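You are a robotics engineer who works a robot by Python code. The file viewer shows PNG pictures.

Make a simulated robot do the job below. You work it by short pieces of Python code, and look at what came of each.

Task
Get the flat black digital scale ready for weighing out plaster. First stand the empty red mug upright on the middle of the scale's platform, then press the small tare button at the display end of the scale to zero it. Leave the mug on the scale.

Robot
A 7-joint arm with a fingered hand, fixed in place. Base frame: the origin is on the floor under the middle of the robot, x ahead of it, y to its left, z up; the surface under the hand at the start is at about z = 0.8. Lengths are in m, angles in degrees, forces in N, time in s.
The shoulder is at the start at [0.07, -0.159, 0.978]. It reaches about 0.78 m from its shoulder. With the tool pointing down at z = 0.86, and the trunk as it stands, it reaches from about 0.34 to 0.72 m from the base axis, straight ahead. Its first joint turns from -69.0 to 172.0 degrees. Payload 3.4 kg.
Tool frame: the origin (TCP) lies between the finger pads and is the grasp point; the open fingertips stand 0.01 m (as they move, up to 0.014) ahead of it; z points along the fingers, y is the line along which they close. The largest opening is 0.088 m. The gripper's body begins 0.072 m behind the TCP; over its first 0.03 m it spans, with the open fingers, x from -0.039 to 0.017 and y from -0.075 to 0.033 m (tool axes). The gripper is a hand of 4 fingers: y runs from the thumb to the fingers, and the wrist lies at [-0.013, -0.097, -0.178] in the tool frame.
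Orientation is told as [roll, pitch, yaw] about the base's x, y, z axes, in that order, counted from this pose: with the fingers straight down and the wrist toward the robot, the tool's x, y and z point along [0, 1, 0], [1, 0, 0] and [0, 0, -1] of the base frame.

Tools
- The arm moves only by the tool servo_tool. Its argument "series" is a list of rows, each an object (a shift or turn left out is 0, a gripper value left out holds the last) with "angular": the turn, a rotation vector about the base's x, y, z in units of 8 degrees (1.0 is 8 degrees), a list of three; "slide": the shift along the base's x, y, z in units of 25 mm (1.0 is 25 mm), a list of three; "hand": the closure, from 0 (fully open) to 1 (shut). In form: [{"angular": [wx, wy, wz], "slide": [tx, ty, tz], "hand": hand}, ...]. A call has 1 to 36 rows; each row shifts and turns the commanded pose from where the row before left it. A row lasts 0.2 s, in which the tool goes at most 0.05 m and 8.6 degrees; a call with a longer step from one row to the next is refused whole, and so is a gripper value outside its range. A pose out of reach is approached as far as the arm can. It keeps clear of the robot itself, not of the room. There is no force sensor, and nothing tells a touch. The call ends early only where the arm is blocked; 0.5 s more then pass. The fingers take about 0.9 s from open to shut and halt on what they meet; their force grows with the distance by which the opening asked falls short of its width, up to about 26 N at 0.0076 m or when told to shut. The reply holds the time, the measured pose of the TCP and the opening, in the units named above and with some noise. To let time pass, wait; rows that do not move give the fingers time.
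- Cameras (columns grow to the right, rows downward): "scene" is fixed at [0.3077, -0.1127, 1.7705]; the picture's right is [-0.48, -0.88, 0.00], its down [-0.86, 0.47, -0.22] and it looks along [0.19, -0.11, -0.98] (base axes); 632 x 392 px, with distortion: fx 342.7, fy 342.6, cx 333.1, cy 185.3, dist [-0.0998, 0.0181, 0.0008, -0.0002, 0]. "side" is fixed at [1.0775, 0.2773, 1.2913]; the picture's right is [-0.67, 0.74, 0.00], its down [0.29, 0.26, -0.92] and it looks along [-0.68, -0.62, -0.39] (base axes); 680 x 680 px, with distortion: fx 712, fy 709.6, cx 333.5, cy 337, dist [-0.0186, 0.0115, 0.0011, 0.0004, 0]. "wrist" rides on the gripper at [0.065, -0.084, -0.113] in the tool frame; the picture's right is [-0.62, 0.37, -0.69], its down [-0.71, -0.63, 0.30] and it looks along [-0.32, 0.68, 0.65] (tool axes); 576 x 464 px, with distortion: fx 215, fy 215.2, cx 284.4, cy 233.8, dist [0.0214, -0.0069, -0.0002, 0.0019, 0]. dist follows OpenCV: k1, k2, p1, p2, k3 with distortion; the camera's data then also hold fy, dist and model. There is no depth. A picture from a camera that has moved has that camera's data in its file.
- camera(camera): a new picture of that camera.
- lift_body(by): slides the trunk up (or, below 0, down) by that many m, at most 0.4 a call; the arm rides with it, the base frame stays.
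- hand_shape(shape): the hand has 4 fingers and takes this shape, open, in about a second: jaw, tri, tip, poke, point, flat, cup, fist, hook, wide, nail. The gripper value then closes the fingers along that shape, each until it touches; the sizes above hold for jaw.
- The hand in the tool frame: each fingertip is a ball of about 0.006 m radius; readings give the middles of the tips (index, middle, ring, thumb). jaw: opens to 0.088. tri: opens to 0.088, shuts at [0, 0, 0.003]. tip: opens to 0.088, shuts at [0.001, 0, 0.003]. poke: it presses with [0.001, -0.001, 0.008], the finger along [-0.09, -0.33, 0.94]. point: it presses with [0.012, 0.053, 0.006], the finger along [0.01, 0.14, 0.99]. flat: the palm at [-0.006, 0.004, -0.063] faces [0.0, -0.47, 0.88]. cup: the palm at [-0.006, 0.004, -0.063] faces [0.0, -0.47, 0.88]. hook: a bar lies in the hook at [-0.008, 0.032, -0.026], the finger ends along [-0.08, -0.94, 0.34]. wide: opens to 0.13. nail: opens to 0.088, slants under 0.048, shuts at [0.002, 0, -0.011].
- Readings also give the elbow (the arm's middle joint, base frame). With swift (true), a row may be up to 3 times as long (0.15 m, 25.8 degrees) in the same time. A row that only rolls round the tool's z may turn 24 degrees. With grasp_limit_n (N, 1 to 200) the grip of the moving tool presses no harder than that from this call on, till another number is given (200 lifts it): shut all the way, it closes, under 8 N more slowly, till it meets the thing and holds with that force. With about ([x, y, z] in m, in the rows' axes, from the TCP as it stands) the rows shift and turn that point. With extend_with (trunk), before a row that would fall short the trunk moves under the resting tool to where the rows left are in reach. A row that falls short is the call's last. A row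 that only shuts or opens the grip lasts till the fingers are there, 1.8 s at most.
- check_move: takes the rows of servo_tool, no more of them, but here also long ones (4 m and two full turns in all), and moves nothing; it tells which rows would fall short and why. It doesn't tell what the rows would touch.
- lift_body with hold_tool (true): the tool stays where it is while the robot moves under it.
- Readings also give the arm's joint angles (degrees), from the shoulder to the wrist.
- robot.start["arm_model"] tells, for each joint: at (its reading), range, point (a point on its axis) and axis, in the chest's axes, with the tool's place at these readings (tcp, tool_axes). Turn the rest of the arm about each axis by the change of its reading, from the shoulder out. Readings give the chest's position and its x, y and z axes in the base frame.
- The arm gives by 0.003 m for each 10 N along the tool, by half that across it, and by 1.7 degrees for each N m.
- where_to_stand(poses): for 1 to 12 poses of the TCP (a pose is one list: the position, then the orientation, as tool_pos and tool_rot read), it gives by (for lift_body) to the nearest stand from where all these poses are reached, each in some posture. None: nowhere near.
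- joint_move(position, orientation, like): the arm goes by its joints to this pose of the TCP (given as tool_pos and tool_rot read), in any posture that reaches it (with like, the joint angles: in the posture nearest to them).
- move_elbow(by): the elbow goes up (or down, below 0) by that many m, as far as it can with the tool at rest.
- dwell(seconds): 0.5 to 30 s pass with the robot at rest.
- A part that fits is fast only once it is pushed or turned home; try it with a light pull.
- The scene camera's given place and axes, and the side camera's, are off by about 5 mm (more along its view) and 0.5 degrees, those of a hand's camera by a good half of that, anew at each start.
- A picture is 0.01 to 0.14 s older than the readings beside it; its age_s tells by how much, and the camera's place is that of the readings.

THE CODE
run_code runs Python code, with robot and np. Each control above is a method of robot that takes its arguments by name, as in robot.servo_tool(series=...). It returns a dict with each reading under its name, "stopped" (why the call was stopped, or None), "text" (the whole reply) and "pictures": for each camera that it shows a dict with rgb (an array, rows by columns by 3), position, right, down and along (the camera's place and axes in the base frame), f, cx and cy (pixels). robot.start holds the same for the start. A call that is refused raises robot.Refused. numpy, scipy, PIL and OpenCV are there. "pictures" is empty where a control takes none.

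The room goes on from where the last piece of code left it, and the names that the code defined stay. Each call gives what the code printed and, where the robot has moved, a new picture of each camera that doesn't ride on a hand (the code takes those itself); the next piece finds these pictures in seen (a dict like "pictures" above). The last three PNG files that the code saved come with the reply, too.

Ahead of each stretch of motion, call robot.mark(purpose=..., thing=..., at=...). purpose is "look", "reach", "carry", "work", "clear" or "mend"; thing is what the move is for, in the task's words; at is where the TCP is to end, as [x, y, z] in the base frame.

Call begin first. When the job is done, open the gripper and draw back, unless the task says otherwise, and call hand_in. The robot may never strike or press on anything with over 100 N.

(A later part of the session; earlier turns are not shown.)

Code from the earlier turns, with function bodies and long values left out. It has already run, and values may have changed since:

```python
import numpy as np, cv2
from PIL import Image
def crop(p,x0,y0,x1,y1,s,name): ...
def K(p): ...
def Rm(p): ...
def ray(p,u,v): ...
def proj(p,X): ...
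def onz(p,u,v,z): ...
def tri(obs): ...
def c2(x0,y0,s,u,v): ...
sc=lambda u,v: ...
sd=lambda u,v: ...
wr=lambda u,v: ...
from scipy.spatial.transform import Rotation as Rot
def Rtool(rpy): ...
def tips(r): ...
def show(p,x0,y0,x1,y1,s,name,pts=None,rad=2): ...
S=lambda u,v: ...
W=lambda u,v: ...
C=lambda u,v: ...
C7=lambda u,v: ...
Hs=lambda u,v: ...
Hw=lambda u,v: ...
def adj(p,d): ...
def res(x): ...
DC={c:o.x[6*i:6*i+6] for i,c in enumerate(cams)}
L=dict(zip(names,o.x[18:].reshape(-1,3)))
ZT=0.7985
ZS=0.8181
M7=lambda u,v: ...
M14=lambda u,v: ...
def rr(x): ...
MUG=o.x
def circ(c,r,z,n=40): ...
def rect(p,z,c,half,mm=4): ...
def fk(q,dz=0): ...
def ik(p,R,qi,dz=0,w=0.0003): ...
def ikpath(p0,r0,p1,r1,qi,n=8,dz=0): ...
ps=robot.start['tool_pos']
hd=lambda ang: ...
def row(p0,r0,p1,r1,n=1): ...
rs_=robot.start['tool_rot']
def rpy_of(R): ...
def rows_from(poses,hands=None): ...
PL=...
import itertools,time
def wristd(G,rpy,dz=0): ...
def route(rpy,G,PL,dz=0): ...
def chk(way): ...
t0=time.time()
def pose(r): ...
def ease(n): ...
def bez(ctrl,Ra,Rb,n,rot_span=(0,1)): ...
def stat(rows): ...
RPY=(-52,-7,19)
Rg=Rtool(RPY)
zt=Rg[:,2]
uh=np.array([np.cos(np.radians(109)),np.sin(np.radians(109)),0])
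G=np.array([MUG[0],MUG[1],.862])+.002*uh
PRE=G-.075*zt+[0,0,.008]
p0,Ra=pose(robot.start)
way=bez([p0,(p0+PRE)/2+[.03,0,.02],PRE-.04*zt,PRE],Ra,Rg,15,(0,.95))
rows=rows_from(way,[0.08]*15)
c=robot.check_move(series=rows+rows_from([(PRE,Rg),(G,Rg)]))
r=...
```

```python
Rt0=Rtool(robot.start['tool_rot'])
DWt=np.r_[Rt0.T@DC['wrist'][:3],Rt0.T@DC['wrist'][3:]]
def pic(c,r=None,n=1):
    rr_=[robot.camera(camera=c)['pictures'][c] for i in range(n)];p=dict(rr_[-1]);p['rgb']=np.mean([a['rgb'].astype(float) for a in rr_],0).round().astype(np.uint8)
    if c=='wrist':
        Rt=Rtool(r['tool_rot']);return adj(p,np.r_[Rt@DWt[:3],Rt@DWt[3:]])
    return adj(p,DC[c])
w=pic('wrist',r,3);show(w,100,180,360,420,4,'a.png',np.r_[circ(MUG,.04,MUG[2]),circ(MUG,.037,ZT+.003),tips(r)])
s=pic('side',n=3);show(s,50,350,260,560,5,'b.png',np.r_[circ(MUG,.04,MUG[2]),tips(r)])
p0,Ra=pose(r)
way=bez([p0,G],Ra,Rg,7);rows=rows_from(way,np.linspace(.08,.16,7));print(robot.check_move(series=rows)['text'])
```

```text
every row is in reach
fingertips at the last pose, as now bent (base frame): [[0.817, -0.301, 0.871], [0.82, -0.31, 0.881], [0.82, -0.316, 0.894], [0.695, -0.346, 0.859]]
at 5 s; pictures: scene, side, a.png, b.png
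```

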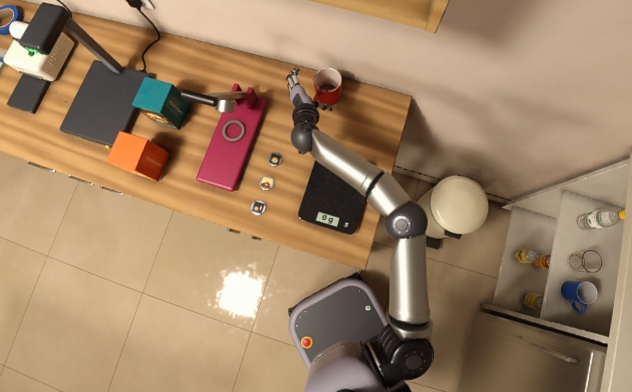

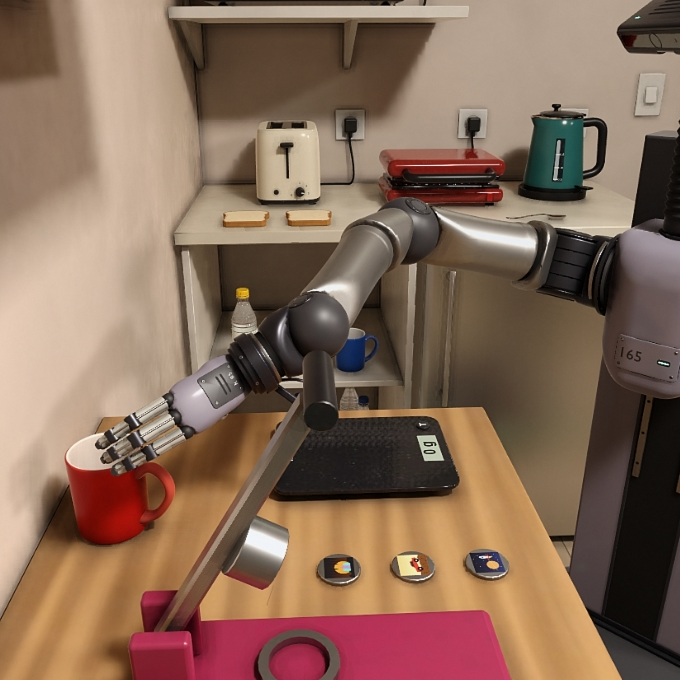

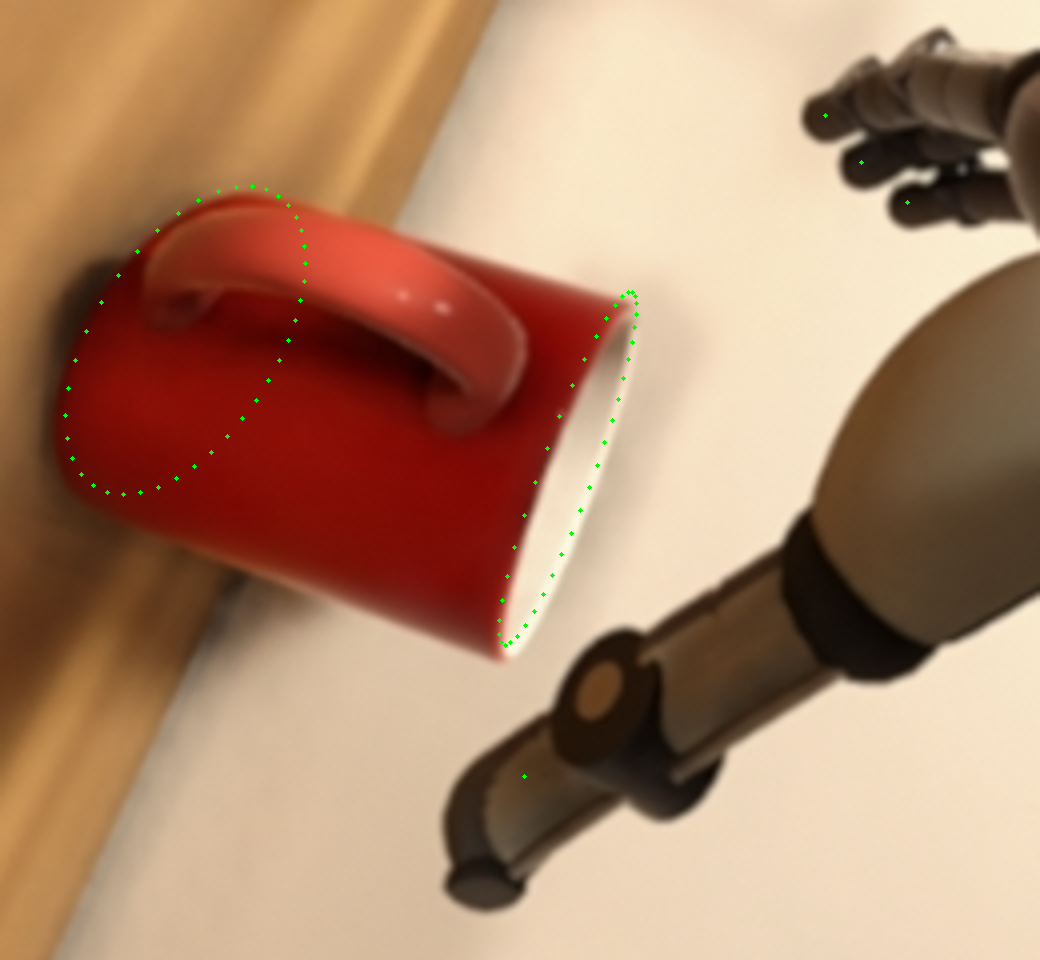

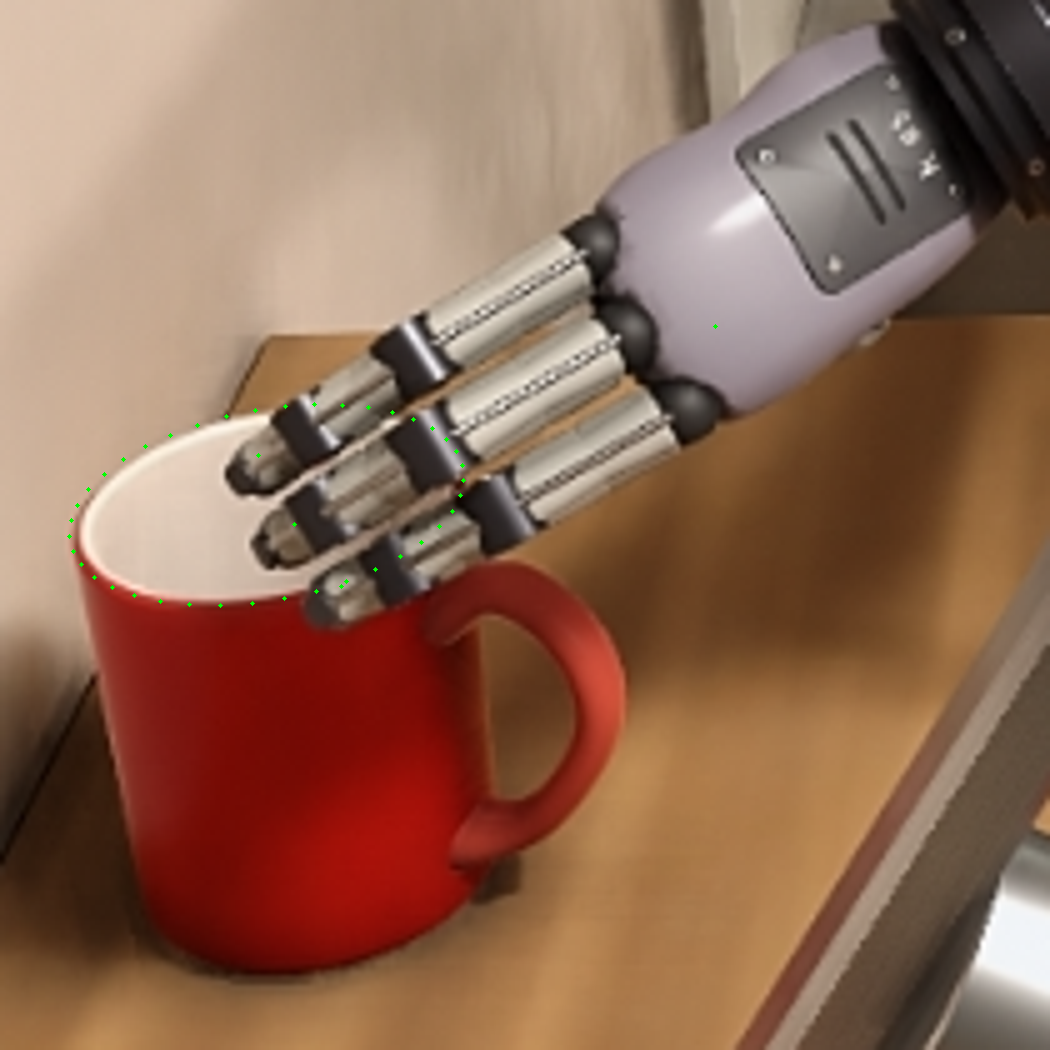

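```python
G=G+[-.0005,-.001,-.0005]
way=bez([p0,G],Ra,Rg,7);rows=rows_from(way,np.linspace(.08,.18,7))
r=robot.servo_tool(series=rows);print(r['text'])
if r['stopped'] is None and np.linalg.norm(np.array(r['tool_pos'])-G)<.004:
    r=robot.servo_tool(series=[{'hand':1.0}],grasp_limit_n=18);print(r['text']);print(tips(r))
w=pic('wrist',r,2);show(w,100,140,400,440,3,'a.png',np.r_[circ(MUG,.04,MUG[2]),tips(r)])
s=pic('side',n=2);show(s,40,380,250,570,5,'b.png',np.r_[circ(MUG,.04,MUG[2]),tips(r)])
s=pic('scene',n=2);show(s,280,50,370,140,10,'c.png',np.r_[circ(MUG,.04,MUG[2]),tips(r)])
```

```text
t: 7.0
tool_pos: [0.7589, -0.3307, 0.8608]
tool_rot: [-52.1, -7.0, 19.0]
finger_gap: 0.1042
shape: wide
fingertips: [[0.0045, 0.0583, -0.0027], [-0.0089, 0.0598, -0.0021], [-0.0232, 0.0598, -0.0055], [0.0005, -0.0578, -0.0028]]
joint angles: [102.5, 29.6, 56.1, 48.2, 51.4, 37.0, -161.6]
elbow: [0.3222, -0.2764, 1.0189]
joints allow a turn about the tool's z of: [60.0, 0.0]
trunk travel left (down, up): [-0.6, 0.24]
chest position: [0.0009, -0.0017, 0.9795]
chest axes: [[1.0, 0.0, -0.0011], [0.0, 1.0, 0.0013], [0.0011, -0.0013, 1.0]]
t: 8.9
tool_pos: [0.7584, -0.3306, 0.8612]
tool_rot: [-52.0, -6.9, 19.0]
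finger_gap: 0.0786
shape: wide
fingertips: [[0.005, 0.0424, 0.0037], [-0.0098, 0.043, 0.0041], [-0.0225, 0.0444, -0.0002], [-0.0002, -0.0442, 0.0034]]
joint angles: [102.6, 29.6, 56.1, 48.1, 51.7, 37.2, -162.0]
elbow: [0.3245, -0.2777, 1.0213]
joints allow a turn about the tool's z of: [60.0, 0.0]
trunk travel left (down, up): [-0.6, 0.24]
chest position: [0.0007, -0.0015, 0.9795]
chest axes: [[1.0, 0.0, -0.0009], [0.0, 1.0, 0.0011], [0.0009, -0.0011, 1.0]]
[[ 0.7989 -0.3165  0.8601]
 [ 0.8012 -0.3257  0.8715]
 [ 0.8025 -0.3299  0.8843]
 [ 0.718  -0.3475  0.854 ]]
at 9 s; pictures: scene, side, a.png, b.png, c.png
```

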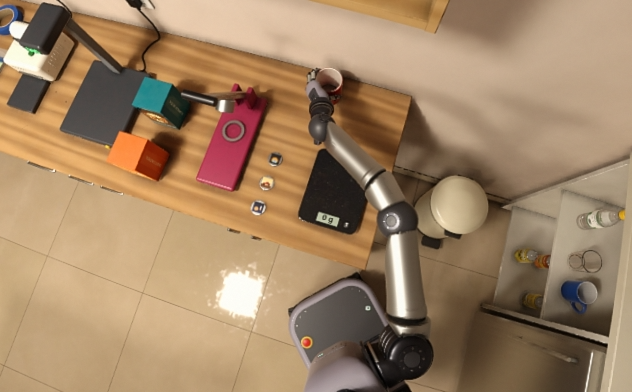

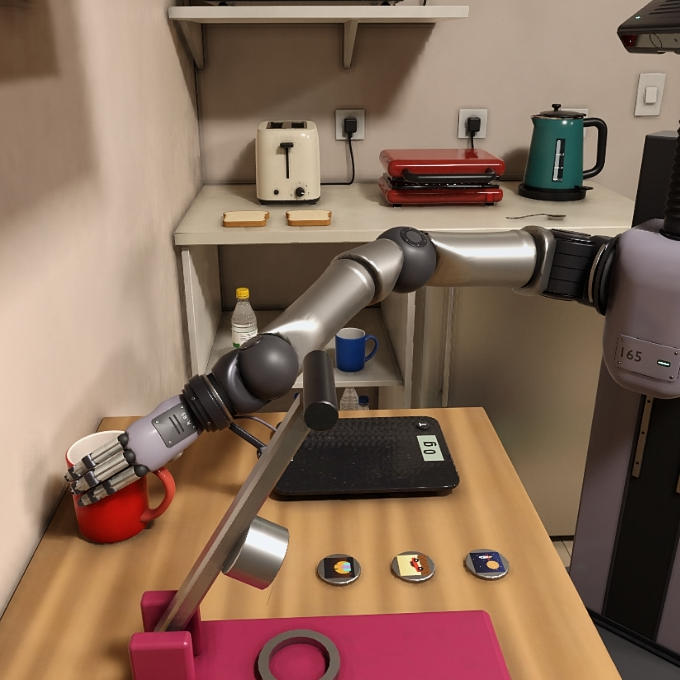

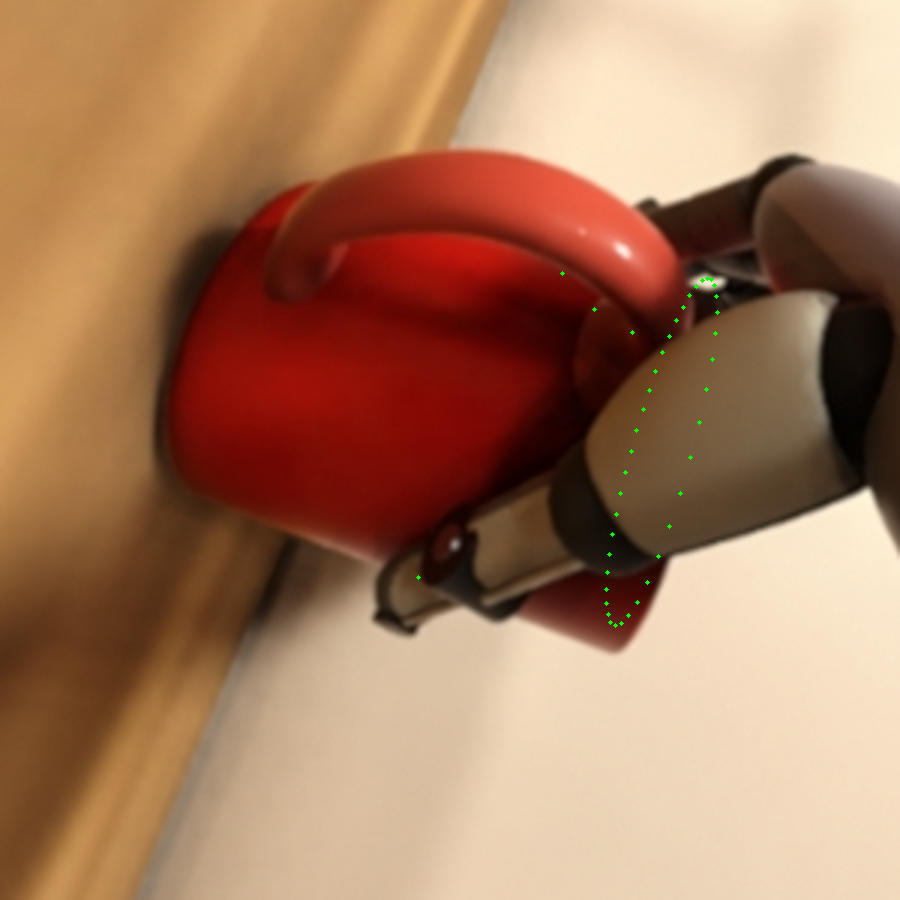

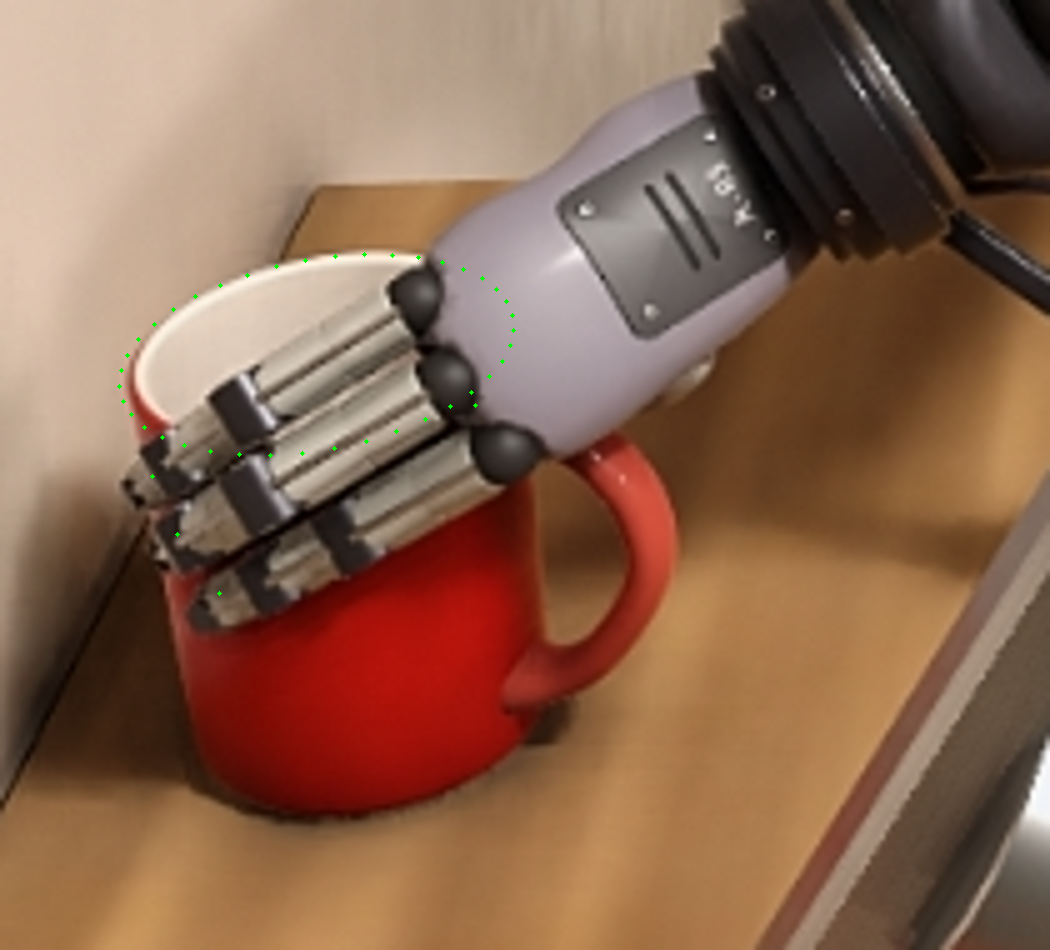

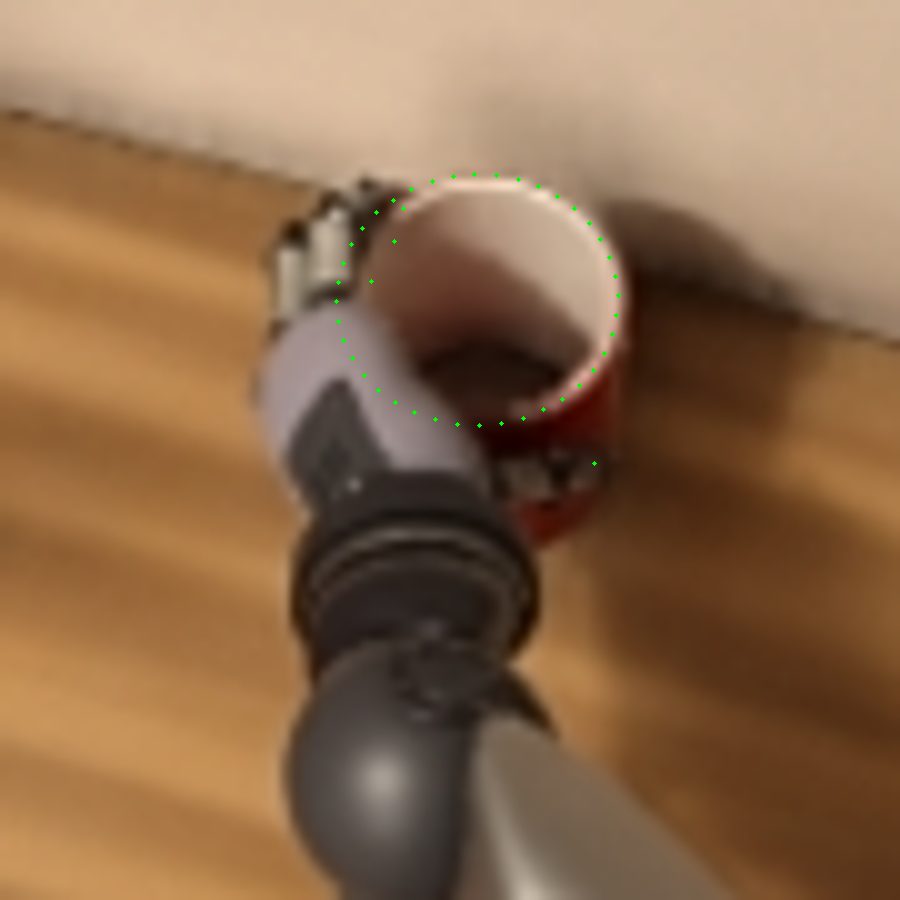

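```python
Wg=w;rg=r
p0,Ra=pose(r)
PL=np.array([.487,-.212,p0[2]+ZS-ZT])
HOV=PL+[0,0,.018]
way=bez([p0,p0+[-.005,.003,.075],p0+[-.05,.02,.07],PL+[.02,-.01,.06],HOV],Ra,Ra,16)
rows=rows_from(way);print(stat(rows));print(np.array([a[0] for a in way]))
c=robot.check_move(series=rows+rows_from([(HOV,Ra),(PL,Ra)]));print(c['text'])
if 'would fall short' not in c:
    robot.mark(purpose='carry',thing='red mug',at=[float(v) for v in PL])
    r=robot.servo_tool(series=rows);print(r['text'])
    w=pic('wrist',r,2)
    Image.fromarray(np.concatenate([Wg['rgb'][140:440,100:400],w['rgb'][140:440,100:400]],1)).resize((1500,750),Image.BICUBIC).save('a.png')
    mc=np.array(r['tool_pos'])+[-.001,-.004,0];dz=r['tool_pos'][2]-rg['tool_pos'][2]
    pts=np.r_[circ(mc,.04,MUG[2]+dz),circ(mc,.036,ZT+dz+.002)]
    s=pic('side',n=2);show(s,270,310,480,510,5,'b.png',pts)
    s=pic('scene',n=2);show(s,285,130,395,245,9,'c.png',pts)
```

```text
(np.float64(0.02643747172931972), np.float64(0.0))
[[ 0.7584 -0.3306  0.8612]
 [ 0.758  -0.3304  0.8658]
 [ 0.7559 -0.3294  0.8789]
 [ 0.7482 -0.3261  0.8972]
 [ 0.7306 -0.3186  0.9128]
 [ 0.7077 -0.3089  0.9215]
 [ 0.6838 -0.2986  0.9261]
 [ 0.6596 -0.2882  0.9284]
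 [ 0.6354 -0.2777  0.9293]
 [ 0.6111 -0.2672  0.9291]
 [ 0.5869 -0.2566  0.928 ]
 [ 0.5628 -0.246   0.9258]
 [ 0.5388 -0.2354  0.9223]
 [ 0.5166 -0.2255  0.9171]
 [ 0.4992 -0.2177  0.9101]
 [ 0.4894 -0.2132  0.9025]
 [ 0.487  -0.212   0.8988]]
every row is in reach
fingertips at the last pose, as now bent (base frame): [[0.527, -0.199, 0.88], [0.53, -0.208, 0.892], [0.531, -0.213, 0.905], [0.447, -0.229, 0.874]]
t: 12.8
tool_pos: [0.4865, -0.2132, 0.8979]
tool_rot: [-52.1, -7.0, 19.0]
finger_gap: 0.0797
shape: wide
fingertips: [[0.0051, 0.0423, 0.0051], [-0.0081, 0.0434, 0.0036], [-0.0234, 0.0426, -0.0005], [-0.001, -0.0439, 0.0032]]
joint angles: [130.9, 56.0, 53.0, 134.9, 39.3, 87.4, -133.1]
elbow: [0.2131, -0.3796, 1.0783]
joints allow a turn about the tool's z of: [310.0, -30.0]
trunk travel left (down, up): [-0.6, 0.24]
chest position: [0.0, -0.0008, 0.9777]
chest axes: [[1.0, 0.0, -0.0008], [0.0, 1.0, 0.0015], [0.0008, -0.0015, 1.0]]
at 13 s; pictures: scene, side, a.png, b.png, c.png
```

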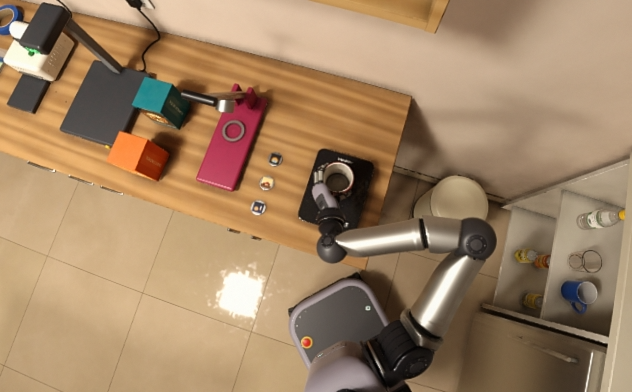

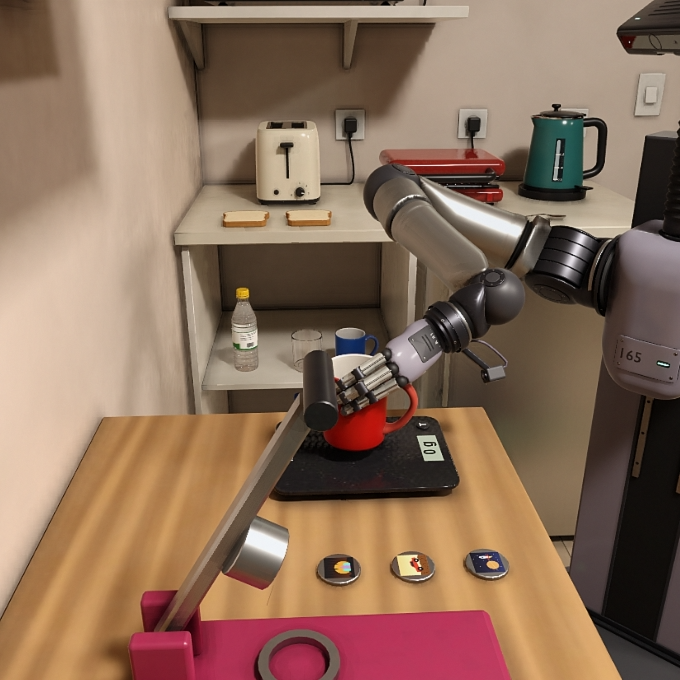

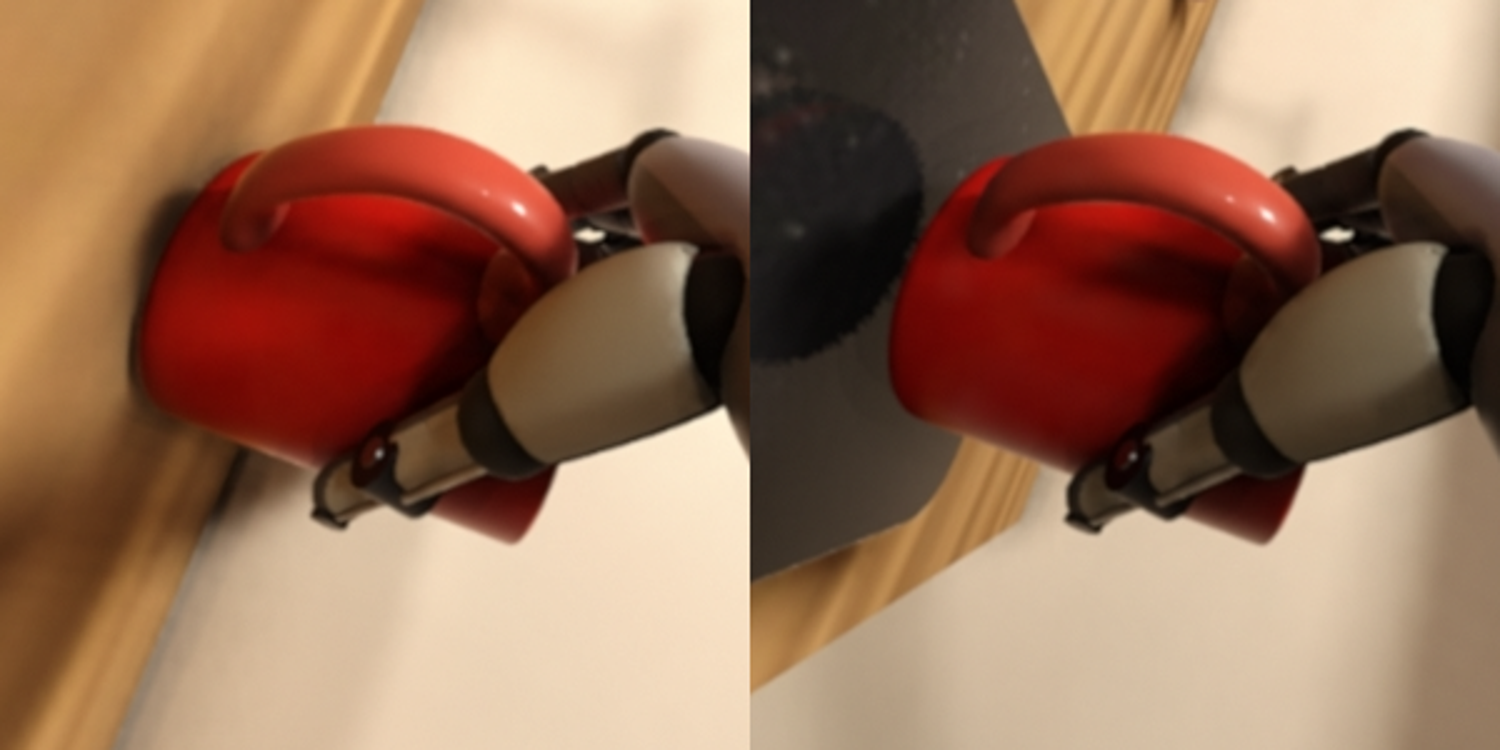

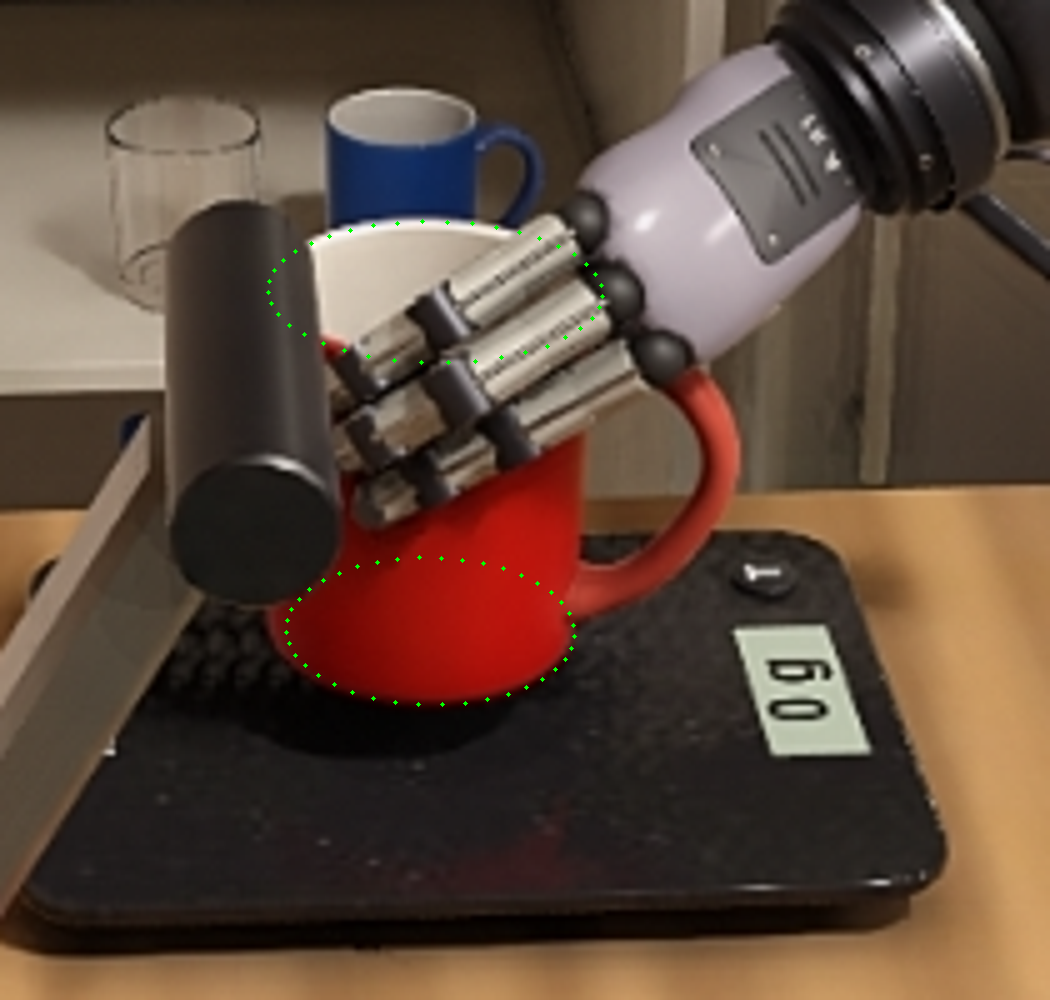

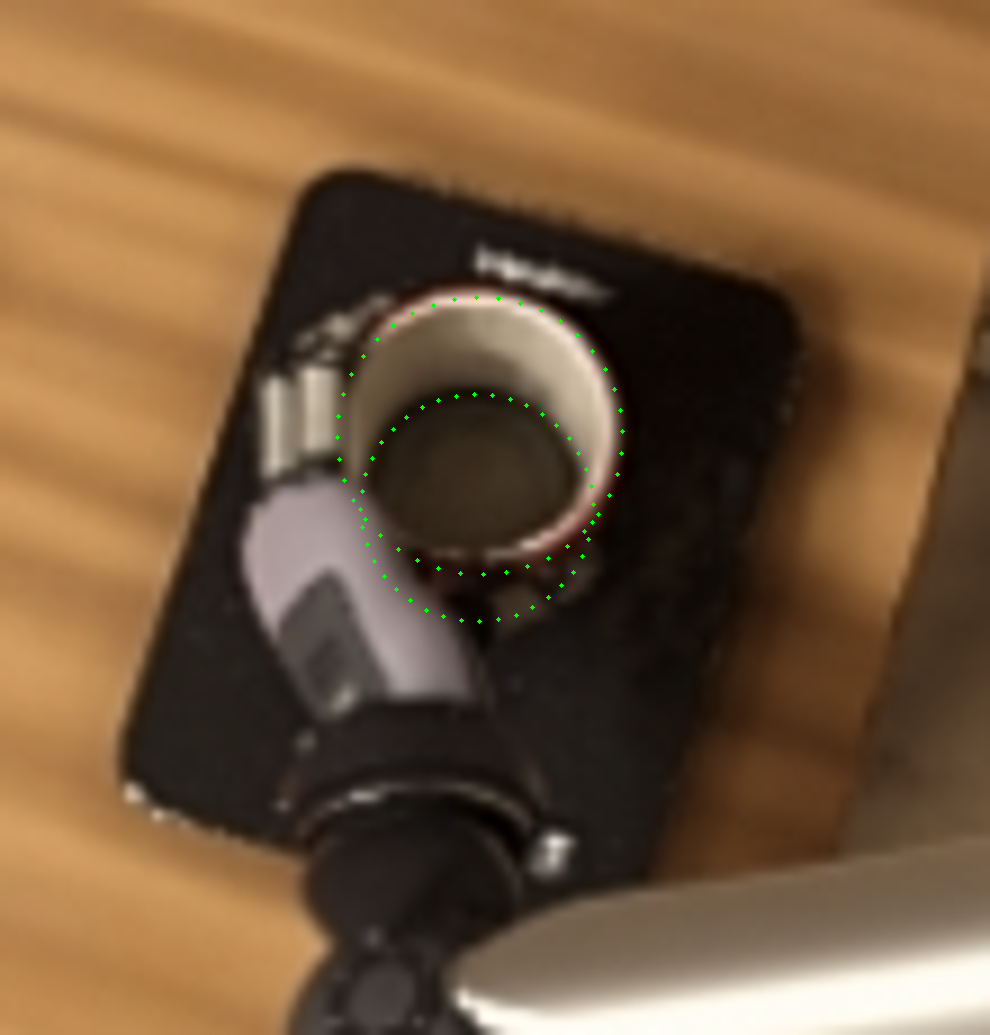

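```python
p0,Ra=pose(r)
PL=np.array([.4845,-.2103,.8800])
way=bez([p0,PL],Ra,Ra,5);r=robot.servo_tool(series=rows_from(way));print(r['text'])
w=pic('wrist',r,2);show(w,0,40,400,440,2,'a.png')
s=pic('side',n=2);show(s,270,330,480,510,5,'b.png')
```

```text
t: 14.3
tool_pos: [0.485, -0.2103, 0.8823]
tool_rot: [-52.1, -7.0, 19.0]
finger_gap: 0.0794
shape: wide
fingertips: [[0.0051, 0.0423, 0.0051], [-0.0081, 0.0434, 0.0036], [-0.0234, 0.0426, -0.0005], [-0.001, -0.0439, 0.0032]]
joint angles: [128.8, 55.0, 51.4, 135.5, 36.6, 87.8, -130.1]
elbow: [0.22, -0.3783, 1.0759]
joints allow a turn about the tool's z of: [310.0, -30.0]
trunk travel left (down, up): [-0.6, 0.24]
chest position: [0.0, -0.0008, 0.9777]
chest axes: [[1.0, 0.0, -0.0008], [0.0, 1.0, 0.0015], [0.0008, -0.0015, 1.0]]
at 14 s; pictures: scene, side, a.png, b.png
```

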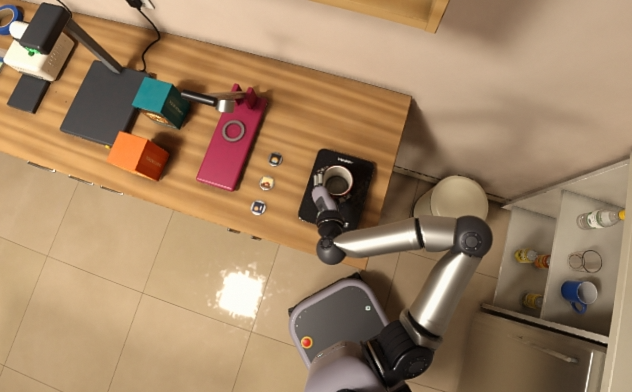

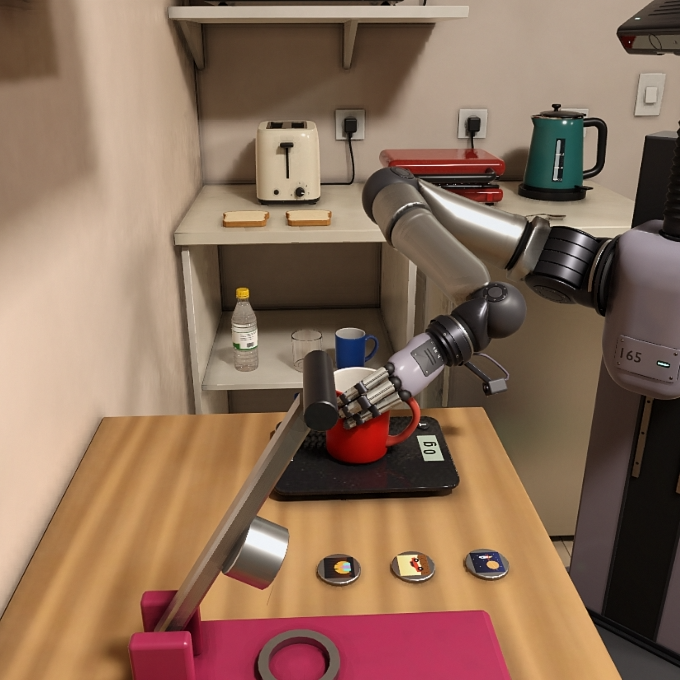

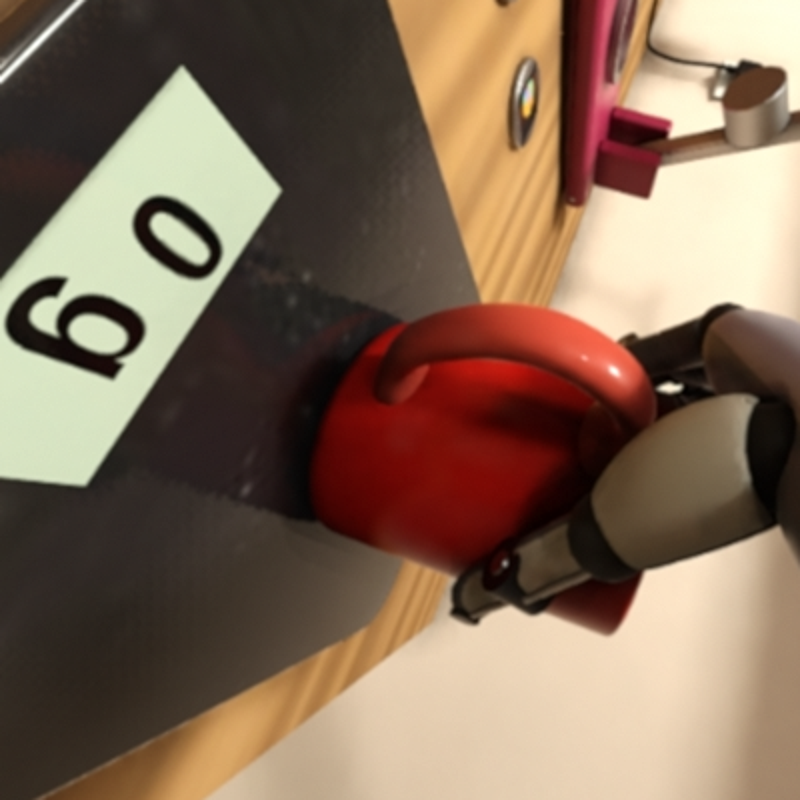

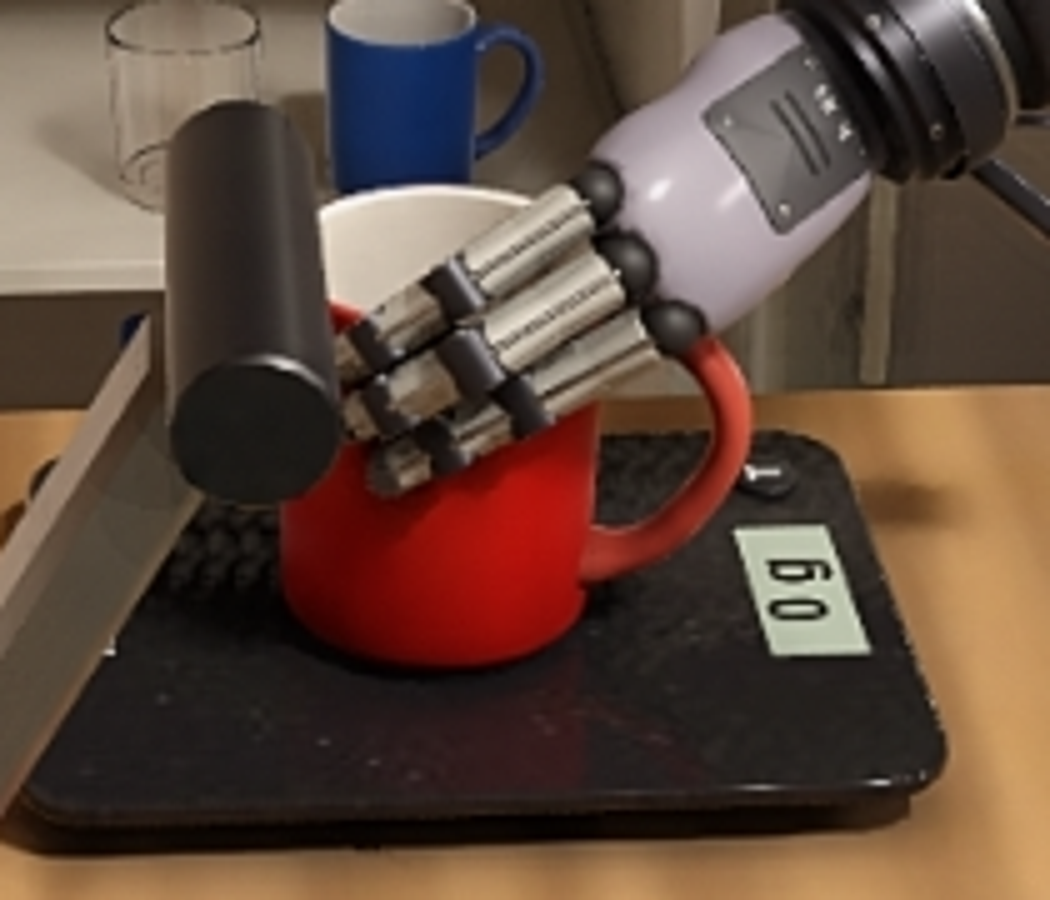

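```python
r=robot.servo_tool(series=[{'slide':[0,0,-.07]},{'slide':[0,0,-.05]}]);print(r['text'])
w=pic('wrist',r,2);show(w,0,40,400,440,2,'a.png')
```

```text
t: 15.2
tool_pos: [0.4848, -0.2099, 0.8795]
tool_rot: [-52.1, -7.1, 19.0]
finger_gap: 0.0795
shape: wide
fingertips: [[0.0055, 0.0434, 0.0041], [-0.0081, 0.0434, 0.0036], [-0.0234, 0.0426, -0.0005], [-0.001, -0.0439, 0.0032]]
joint angles: [127.7, 55.3, 52.4, 135.6, 36.1, 88.2, -130.4]
elbow: [0.2223, -0.3749, 1.0717]
joints allow a turn about the tool's z of: [310.0, -40.0]
trunk travel left (down, up): [-0.6, 0.24]
chest position: [-0.0009, -0.0011, 0.9763]
chest axes: [[1.0, 0.0, -0.0006], [0.0, 1.0, 0.0013], [0.0006, -0.0013, 1.0]]
at 15 s; pictures: scene, side, a.png
```

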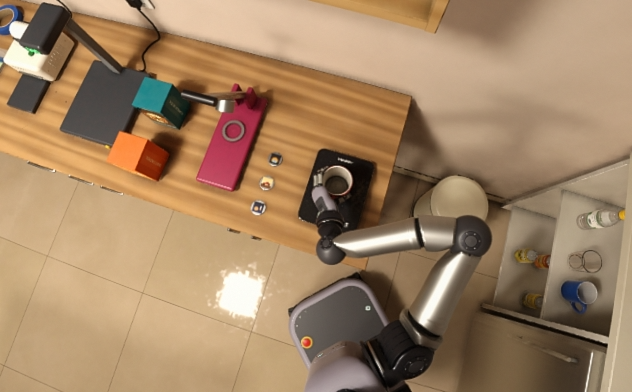

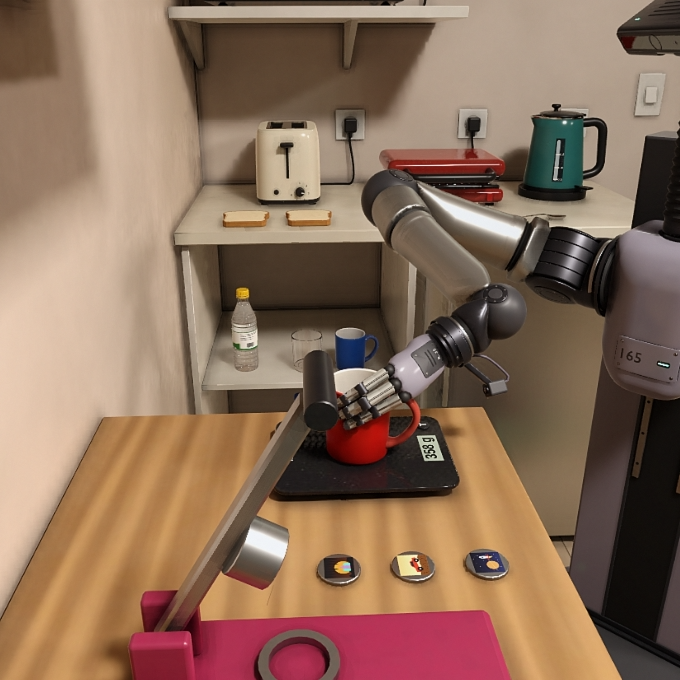

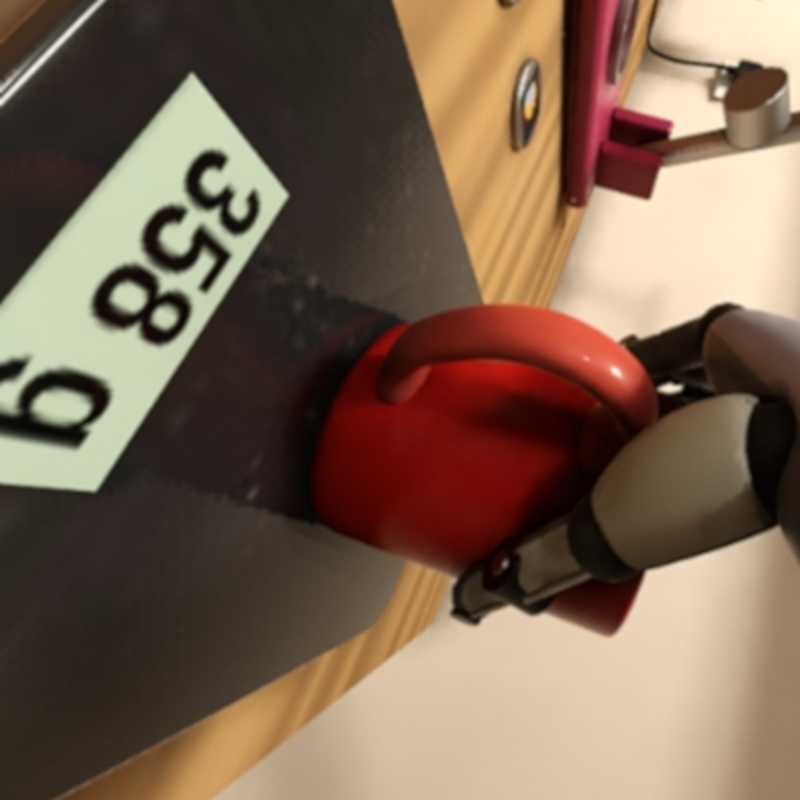

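```python
p0,Ra=pose(r);MC=np.array([.484,-.215]);BT=L['button'].copy()
def handpts(op=.066):
    ch=[[[.005,op,-.008],[.008,op+.002,-.035],[.01,.025,-.068]],[[-.009,op,-.008],[-.009,op+.002,-.035],[-.009,.025,-.068]],[[-.023,op,-.01],[-.025,op+.002,-.035],[-.028,.022,-.07]],[[0,-op,-.008],[0,-.055,-.04],[0,-.035,-.08]],[[.01,.01,-.07],[-.028,.01,-.07]]]
    o=[]
    for c in ch:
        c=np.array(c)
        for a,b in zip(c[:-1],c[1:]): o+=[a+(b-a)*t for t in np.linspace(0,1,5)]
    return np.array(o)
HH=np.array([[MC[0]+(.039+.031*np.cos(t))*np.cos(np.radians(114)),MC[1]+(.039+.031*np.cos(t))*np.sin(np.radians(114)),.869+.031*np.sin(t)] for t in np.linspace(-1.5,1.5,15)])
def clear(p,R):
    X=p+handpts()@R.T;dr=np.maximum(np.linalg.norm(X[:,:2]-MC,axis=1)-.04,0);dz=np.maximum(X[:,2]-.914,0)
    return min(np.hypot(dr,dz).min(),np.linalg.norm(X[:,None]-HH[None],axis=2).min()-.007)-.007
for rp in [(0,-4,45),(0,-4,55),(0,-4,65)]:
    Rp=Rtool(rp);TP=BT-Rp@np.array([.001,-.001,.008]);UP=TP+[0,0,.105]
    zt=Ra[:,2]
    way=bez([p0,p0-.07*zt+[0,0,.03],np.array([.44,-.16,.985]),UP],Ra,Rp,14,(.2,1))
    rows=rows_from(way)
    print(rp,stat(rows),chk(way+[(TP-[0,0,.005],Rp),(TP+[0,0,.15],Rp)]),np.round([clear(*a) for a in way],3))
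```

```text
(0, -4, 45) (np.float64(0.015178614240579473), np.float64(6.7181702639643985)) row 12, 13, 14, 15, 16 (row 12: joint 7 at its end (1 is at the shoulder); short by 0.01 m and  [0.012 0.015 0.018 0.021 0.027 0.034 0.044 0.054 0.061 0.061 0.056 0.049
 0.042 0.038 0.037]
(0, -4, 55) (np.float64(0.015171493327838799), np.float64(7.320482682056917)) row 10, 11, 12, 13, 14, 15, 16 (row 10: joint 7 at its end (1 is at the shoulder); short by 0.0 [0.012 0.015 0.018 0.021 0.027 0.033 0.043 0.055 0.062 0.064 0.059 0.053
 0.048 0.046 0.045]
(0, -4, 65) (np.float64(0.015166635960828229), np.float64(8.022499308312602)) row 9, 10, 11, 12, 13, 14, 15, 16 (row 9: joint 7 at its end (1 is at the shoulder); short by 0 [0.012 0.015 0.018 0.021 0.027 0.033 0.042 0.054 0.064 0.066 0.063 0.058
 0.054 0.052 0.052]
at 15 s; pictures: scene, side
```

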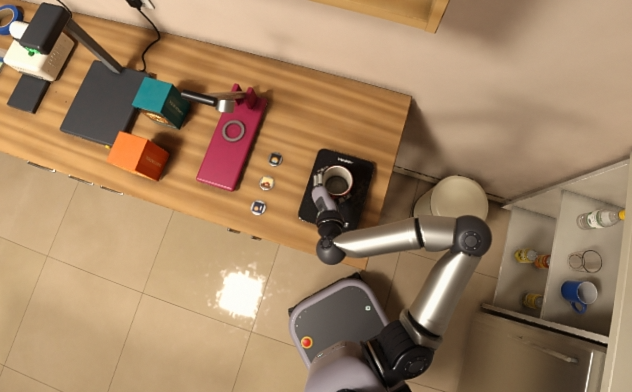

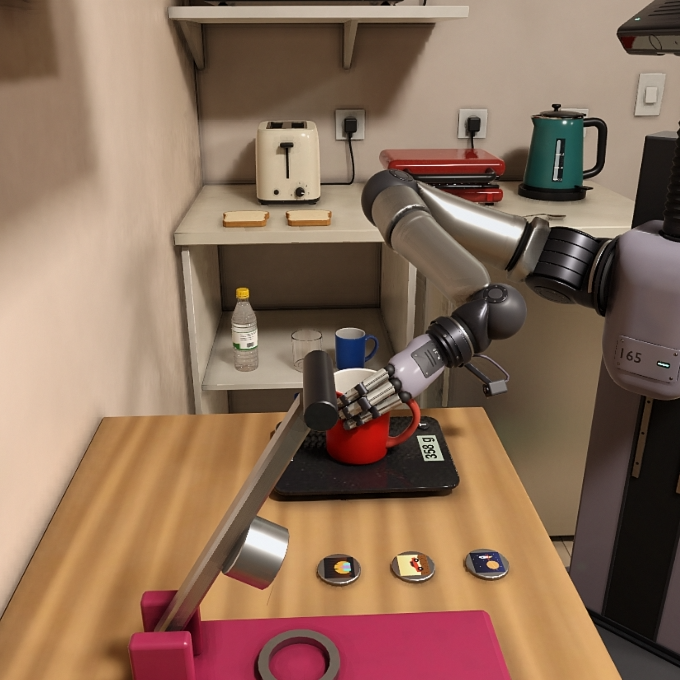

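```python
for rp in itertools.product([-15,0,12,22],[-8,0,8],[-45,-20,0,15,30,45]):
    Rp=Rtool(rp);TP=BT-Rp@np.array([.001,-.001,.008]);UP=TP+[0,0,.105]
    if wristd(TP,rp)<.235: continue
    way=bez([p0,p0-.07*zt+[0,0,.03],np.array([.44,-.16,.985]),UP],Ra,Rp,14,(.2,1))
    fd=Rp@np.array([-.09,-.33,.94])
    print(rp,round(wristd(TP,rp),3),'finger tilt',round(np.degrees(np.arccos(-fd[2]))),chk(way+[(TP-[0,0,.008],Rp),(TP+[0,0,.15],Rp)])[:70],round(min(clear(*a) for a in way[3:]),3))
```

```text
(-15, -8, -45) 0.263 finger tilt 23 ok 0.021
(-15, 0, -45) 0.276 finger tilt 28 ok 0.021
(-15, 0, -20) 0.237 finger tilt 28 ok 0.019
(-15, 8, -45) 0.292 finger tilt 34 ok 0.013
(-15, 8, -20) 0.262 finger tilt 34 ok 0.009
(-15, 8, 0) 0.245 finger tilt 34 ok 0.011
(-15, 8, 15) 0.239 finger tilt 34 ok 0.016
(-15, 8, 30) 0.239 finger tilt 34 ok 0.021
(-15, 8, 45) 0.247 finger tilt 34 row 13, 14, 15, 16 (row 13: joint 7 at its end (1 is at the shoulder); 0.021
(0, -8, 30) 0.237 finger tilt 12 ok 0.021
(0, -8, 45) 0.267 finger tilt 12 row 12, 13, 14, 15, 16 (row 12: joint 7 at its end (1 is at the should 0.021
(0, 0, -45) 0.237 finger tilt 20 ok 0.021
(0, 0, 30) 0.253 finger tilt 20 ok 0.021
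(0, 0, 45) 0.277 finger tilt 20 row 12, 13, 14, 15, 16 (row 12: joint 7 at its end (1 is at the should 0.021
(0, 8, -45) 0.256 finger tilt 28 ok 0.016
(0, 8, -20) 0.246 finger tilt 28 ok 0.011
(0, 8, 0) 0.249 finger tilt 28 ok 0.011
(0, 8, 15) 0.259 finger tilt 28 ok 0.013
(0, 8, 30) 0.272 finger tilt 28 ok 0.015
(0, 8, 45) 0.289 finger tilt 28 row 14, 15, 16 (row 14: joint 3, 7 at its end (1 is at the shoulder);  0.021
(12, -8, 15) 0.237 finger tilt 13 ok 0.021
(12, -8, 30) 0.27 finger tilt 13 ok 0.021
(12, -8, 45) 0.304 finger tilt 13 row 11, 12, 13, 14, 15, 16 (row 11: joint 7 at its end (1 is at the sh 0.021
(12, 0, 15) 0.256 finger tilt 20 ok 0.017
(12, 0, 30) 0.283 finger tilt 20 ok 0.018
(12, 0, 45) 0.312 finger tilt 20 row 12, 13, 14, 15, 16 (row 12: joint 7 at its end (1 is at the should 0.021
(12, 8, -20) 0.236 finger tilt 28 ok 0.009
(12, 8, 0) 0.257 finger tilt 28 ok 0.007
(12, 8, 15) 0.277 finger tilt 28 ok 0.007
(12, 8, 30) 0.3 finger tilt 28 ok 0.009
(12, 8, 45) 0.322 finger tilt 28 row 14, 15, 16 (row 14: joint 3, 7 at its end (1 is at the shoulder);  0.021
(22, -8, 15) 0.26 finger tilt 20 ok 0.021
(22, -8, 30) 0.297 finger tilt 20 row 15 (row 15: joint 1, 7 at its end (1 is at the shoulder); short by 0.021
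(22, -8, 45) 0.334 finger tilt 20 row 11, 12, 13, 14, 15, 16 (row 11: joint 7 at its end (1 is at the sh 0.021
(22, 0, 0) 0.243 finger tilt 25 ok 0.012
(22, 0, 15) 0.275 finger tilt 25 ok 0.012
(22, 0, 30) 0.308 finger tilt 25 ok 0.013
(22, 0, 45) 0.34 finger tilt 25 row 12, 13, 14, 15, 16 (row 12: joint 3, 7 at its end (1 is at the sho 0.021
(22, 8, 0) 0.266 finger tilt 32 ok 0.003
(22, 8, 15) 0.294 finger tilt 32 ok 0.003
(22, 8, 30) 0.322 finger tilt 32 ok 0.004
(22, 8, 45) 0.349 finger tilt 32 row 15, 16 (row 15: joint 3, 7 at its end (1 is at the shoulder); shor 0.016
at 15 s; pictures: scene, side
```

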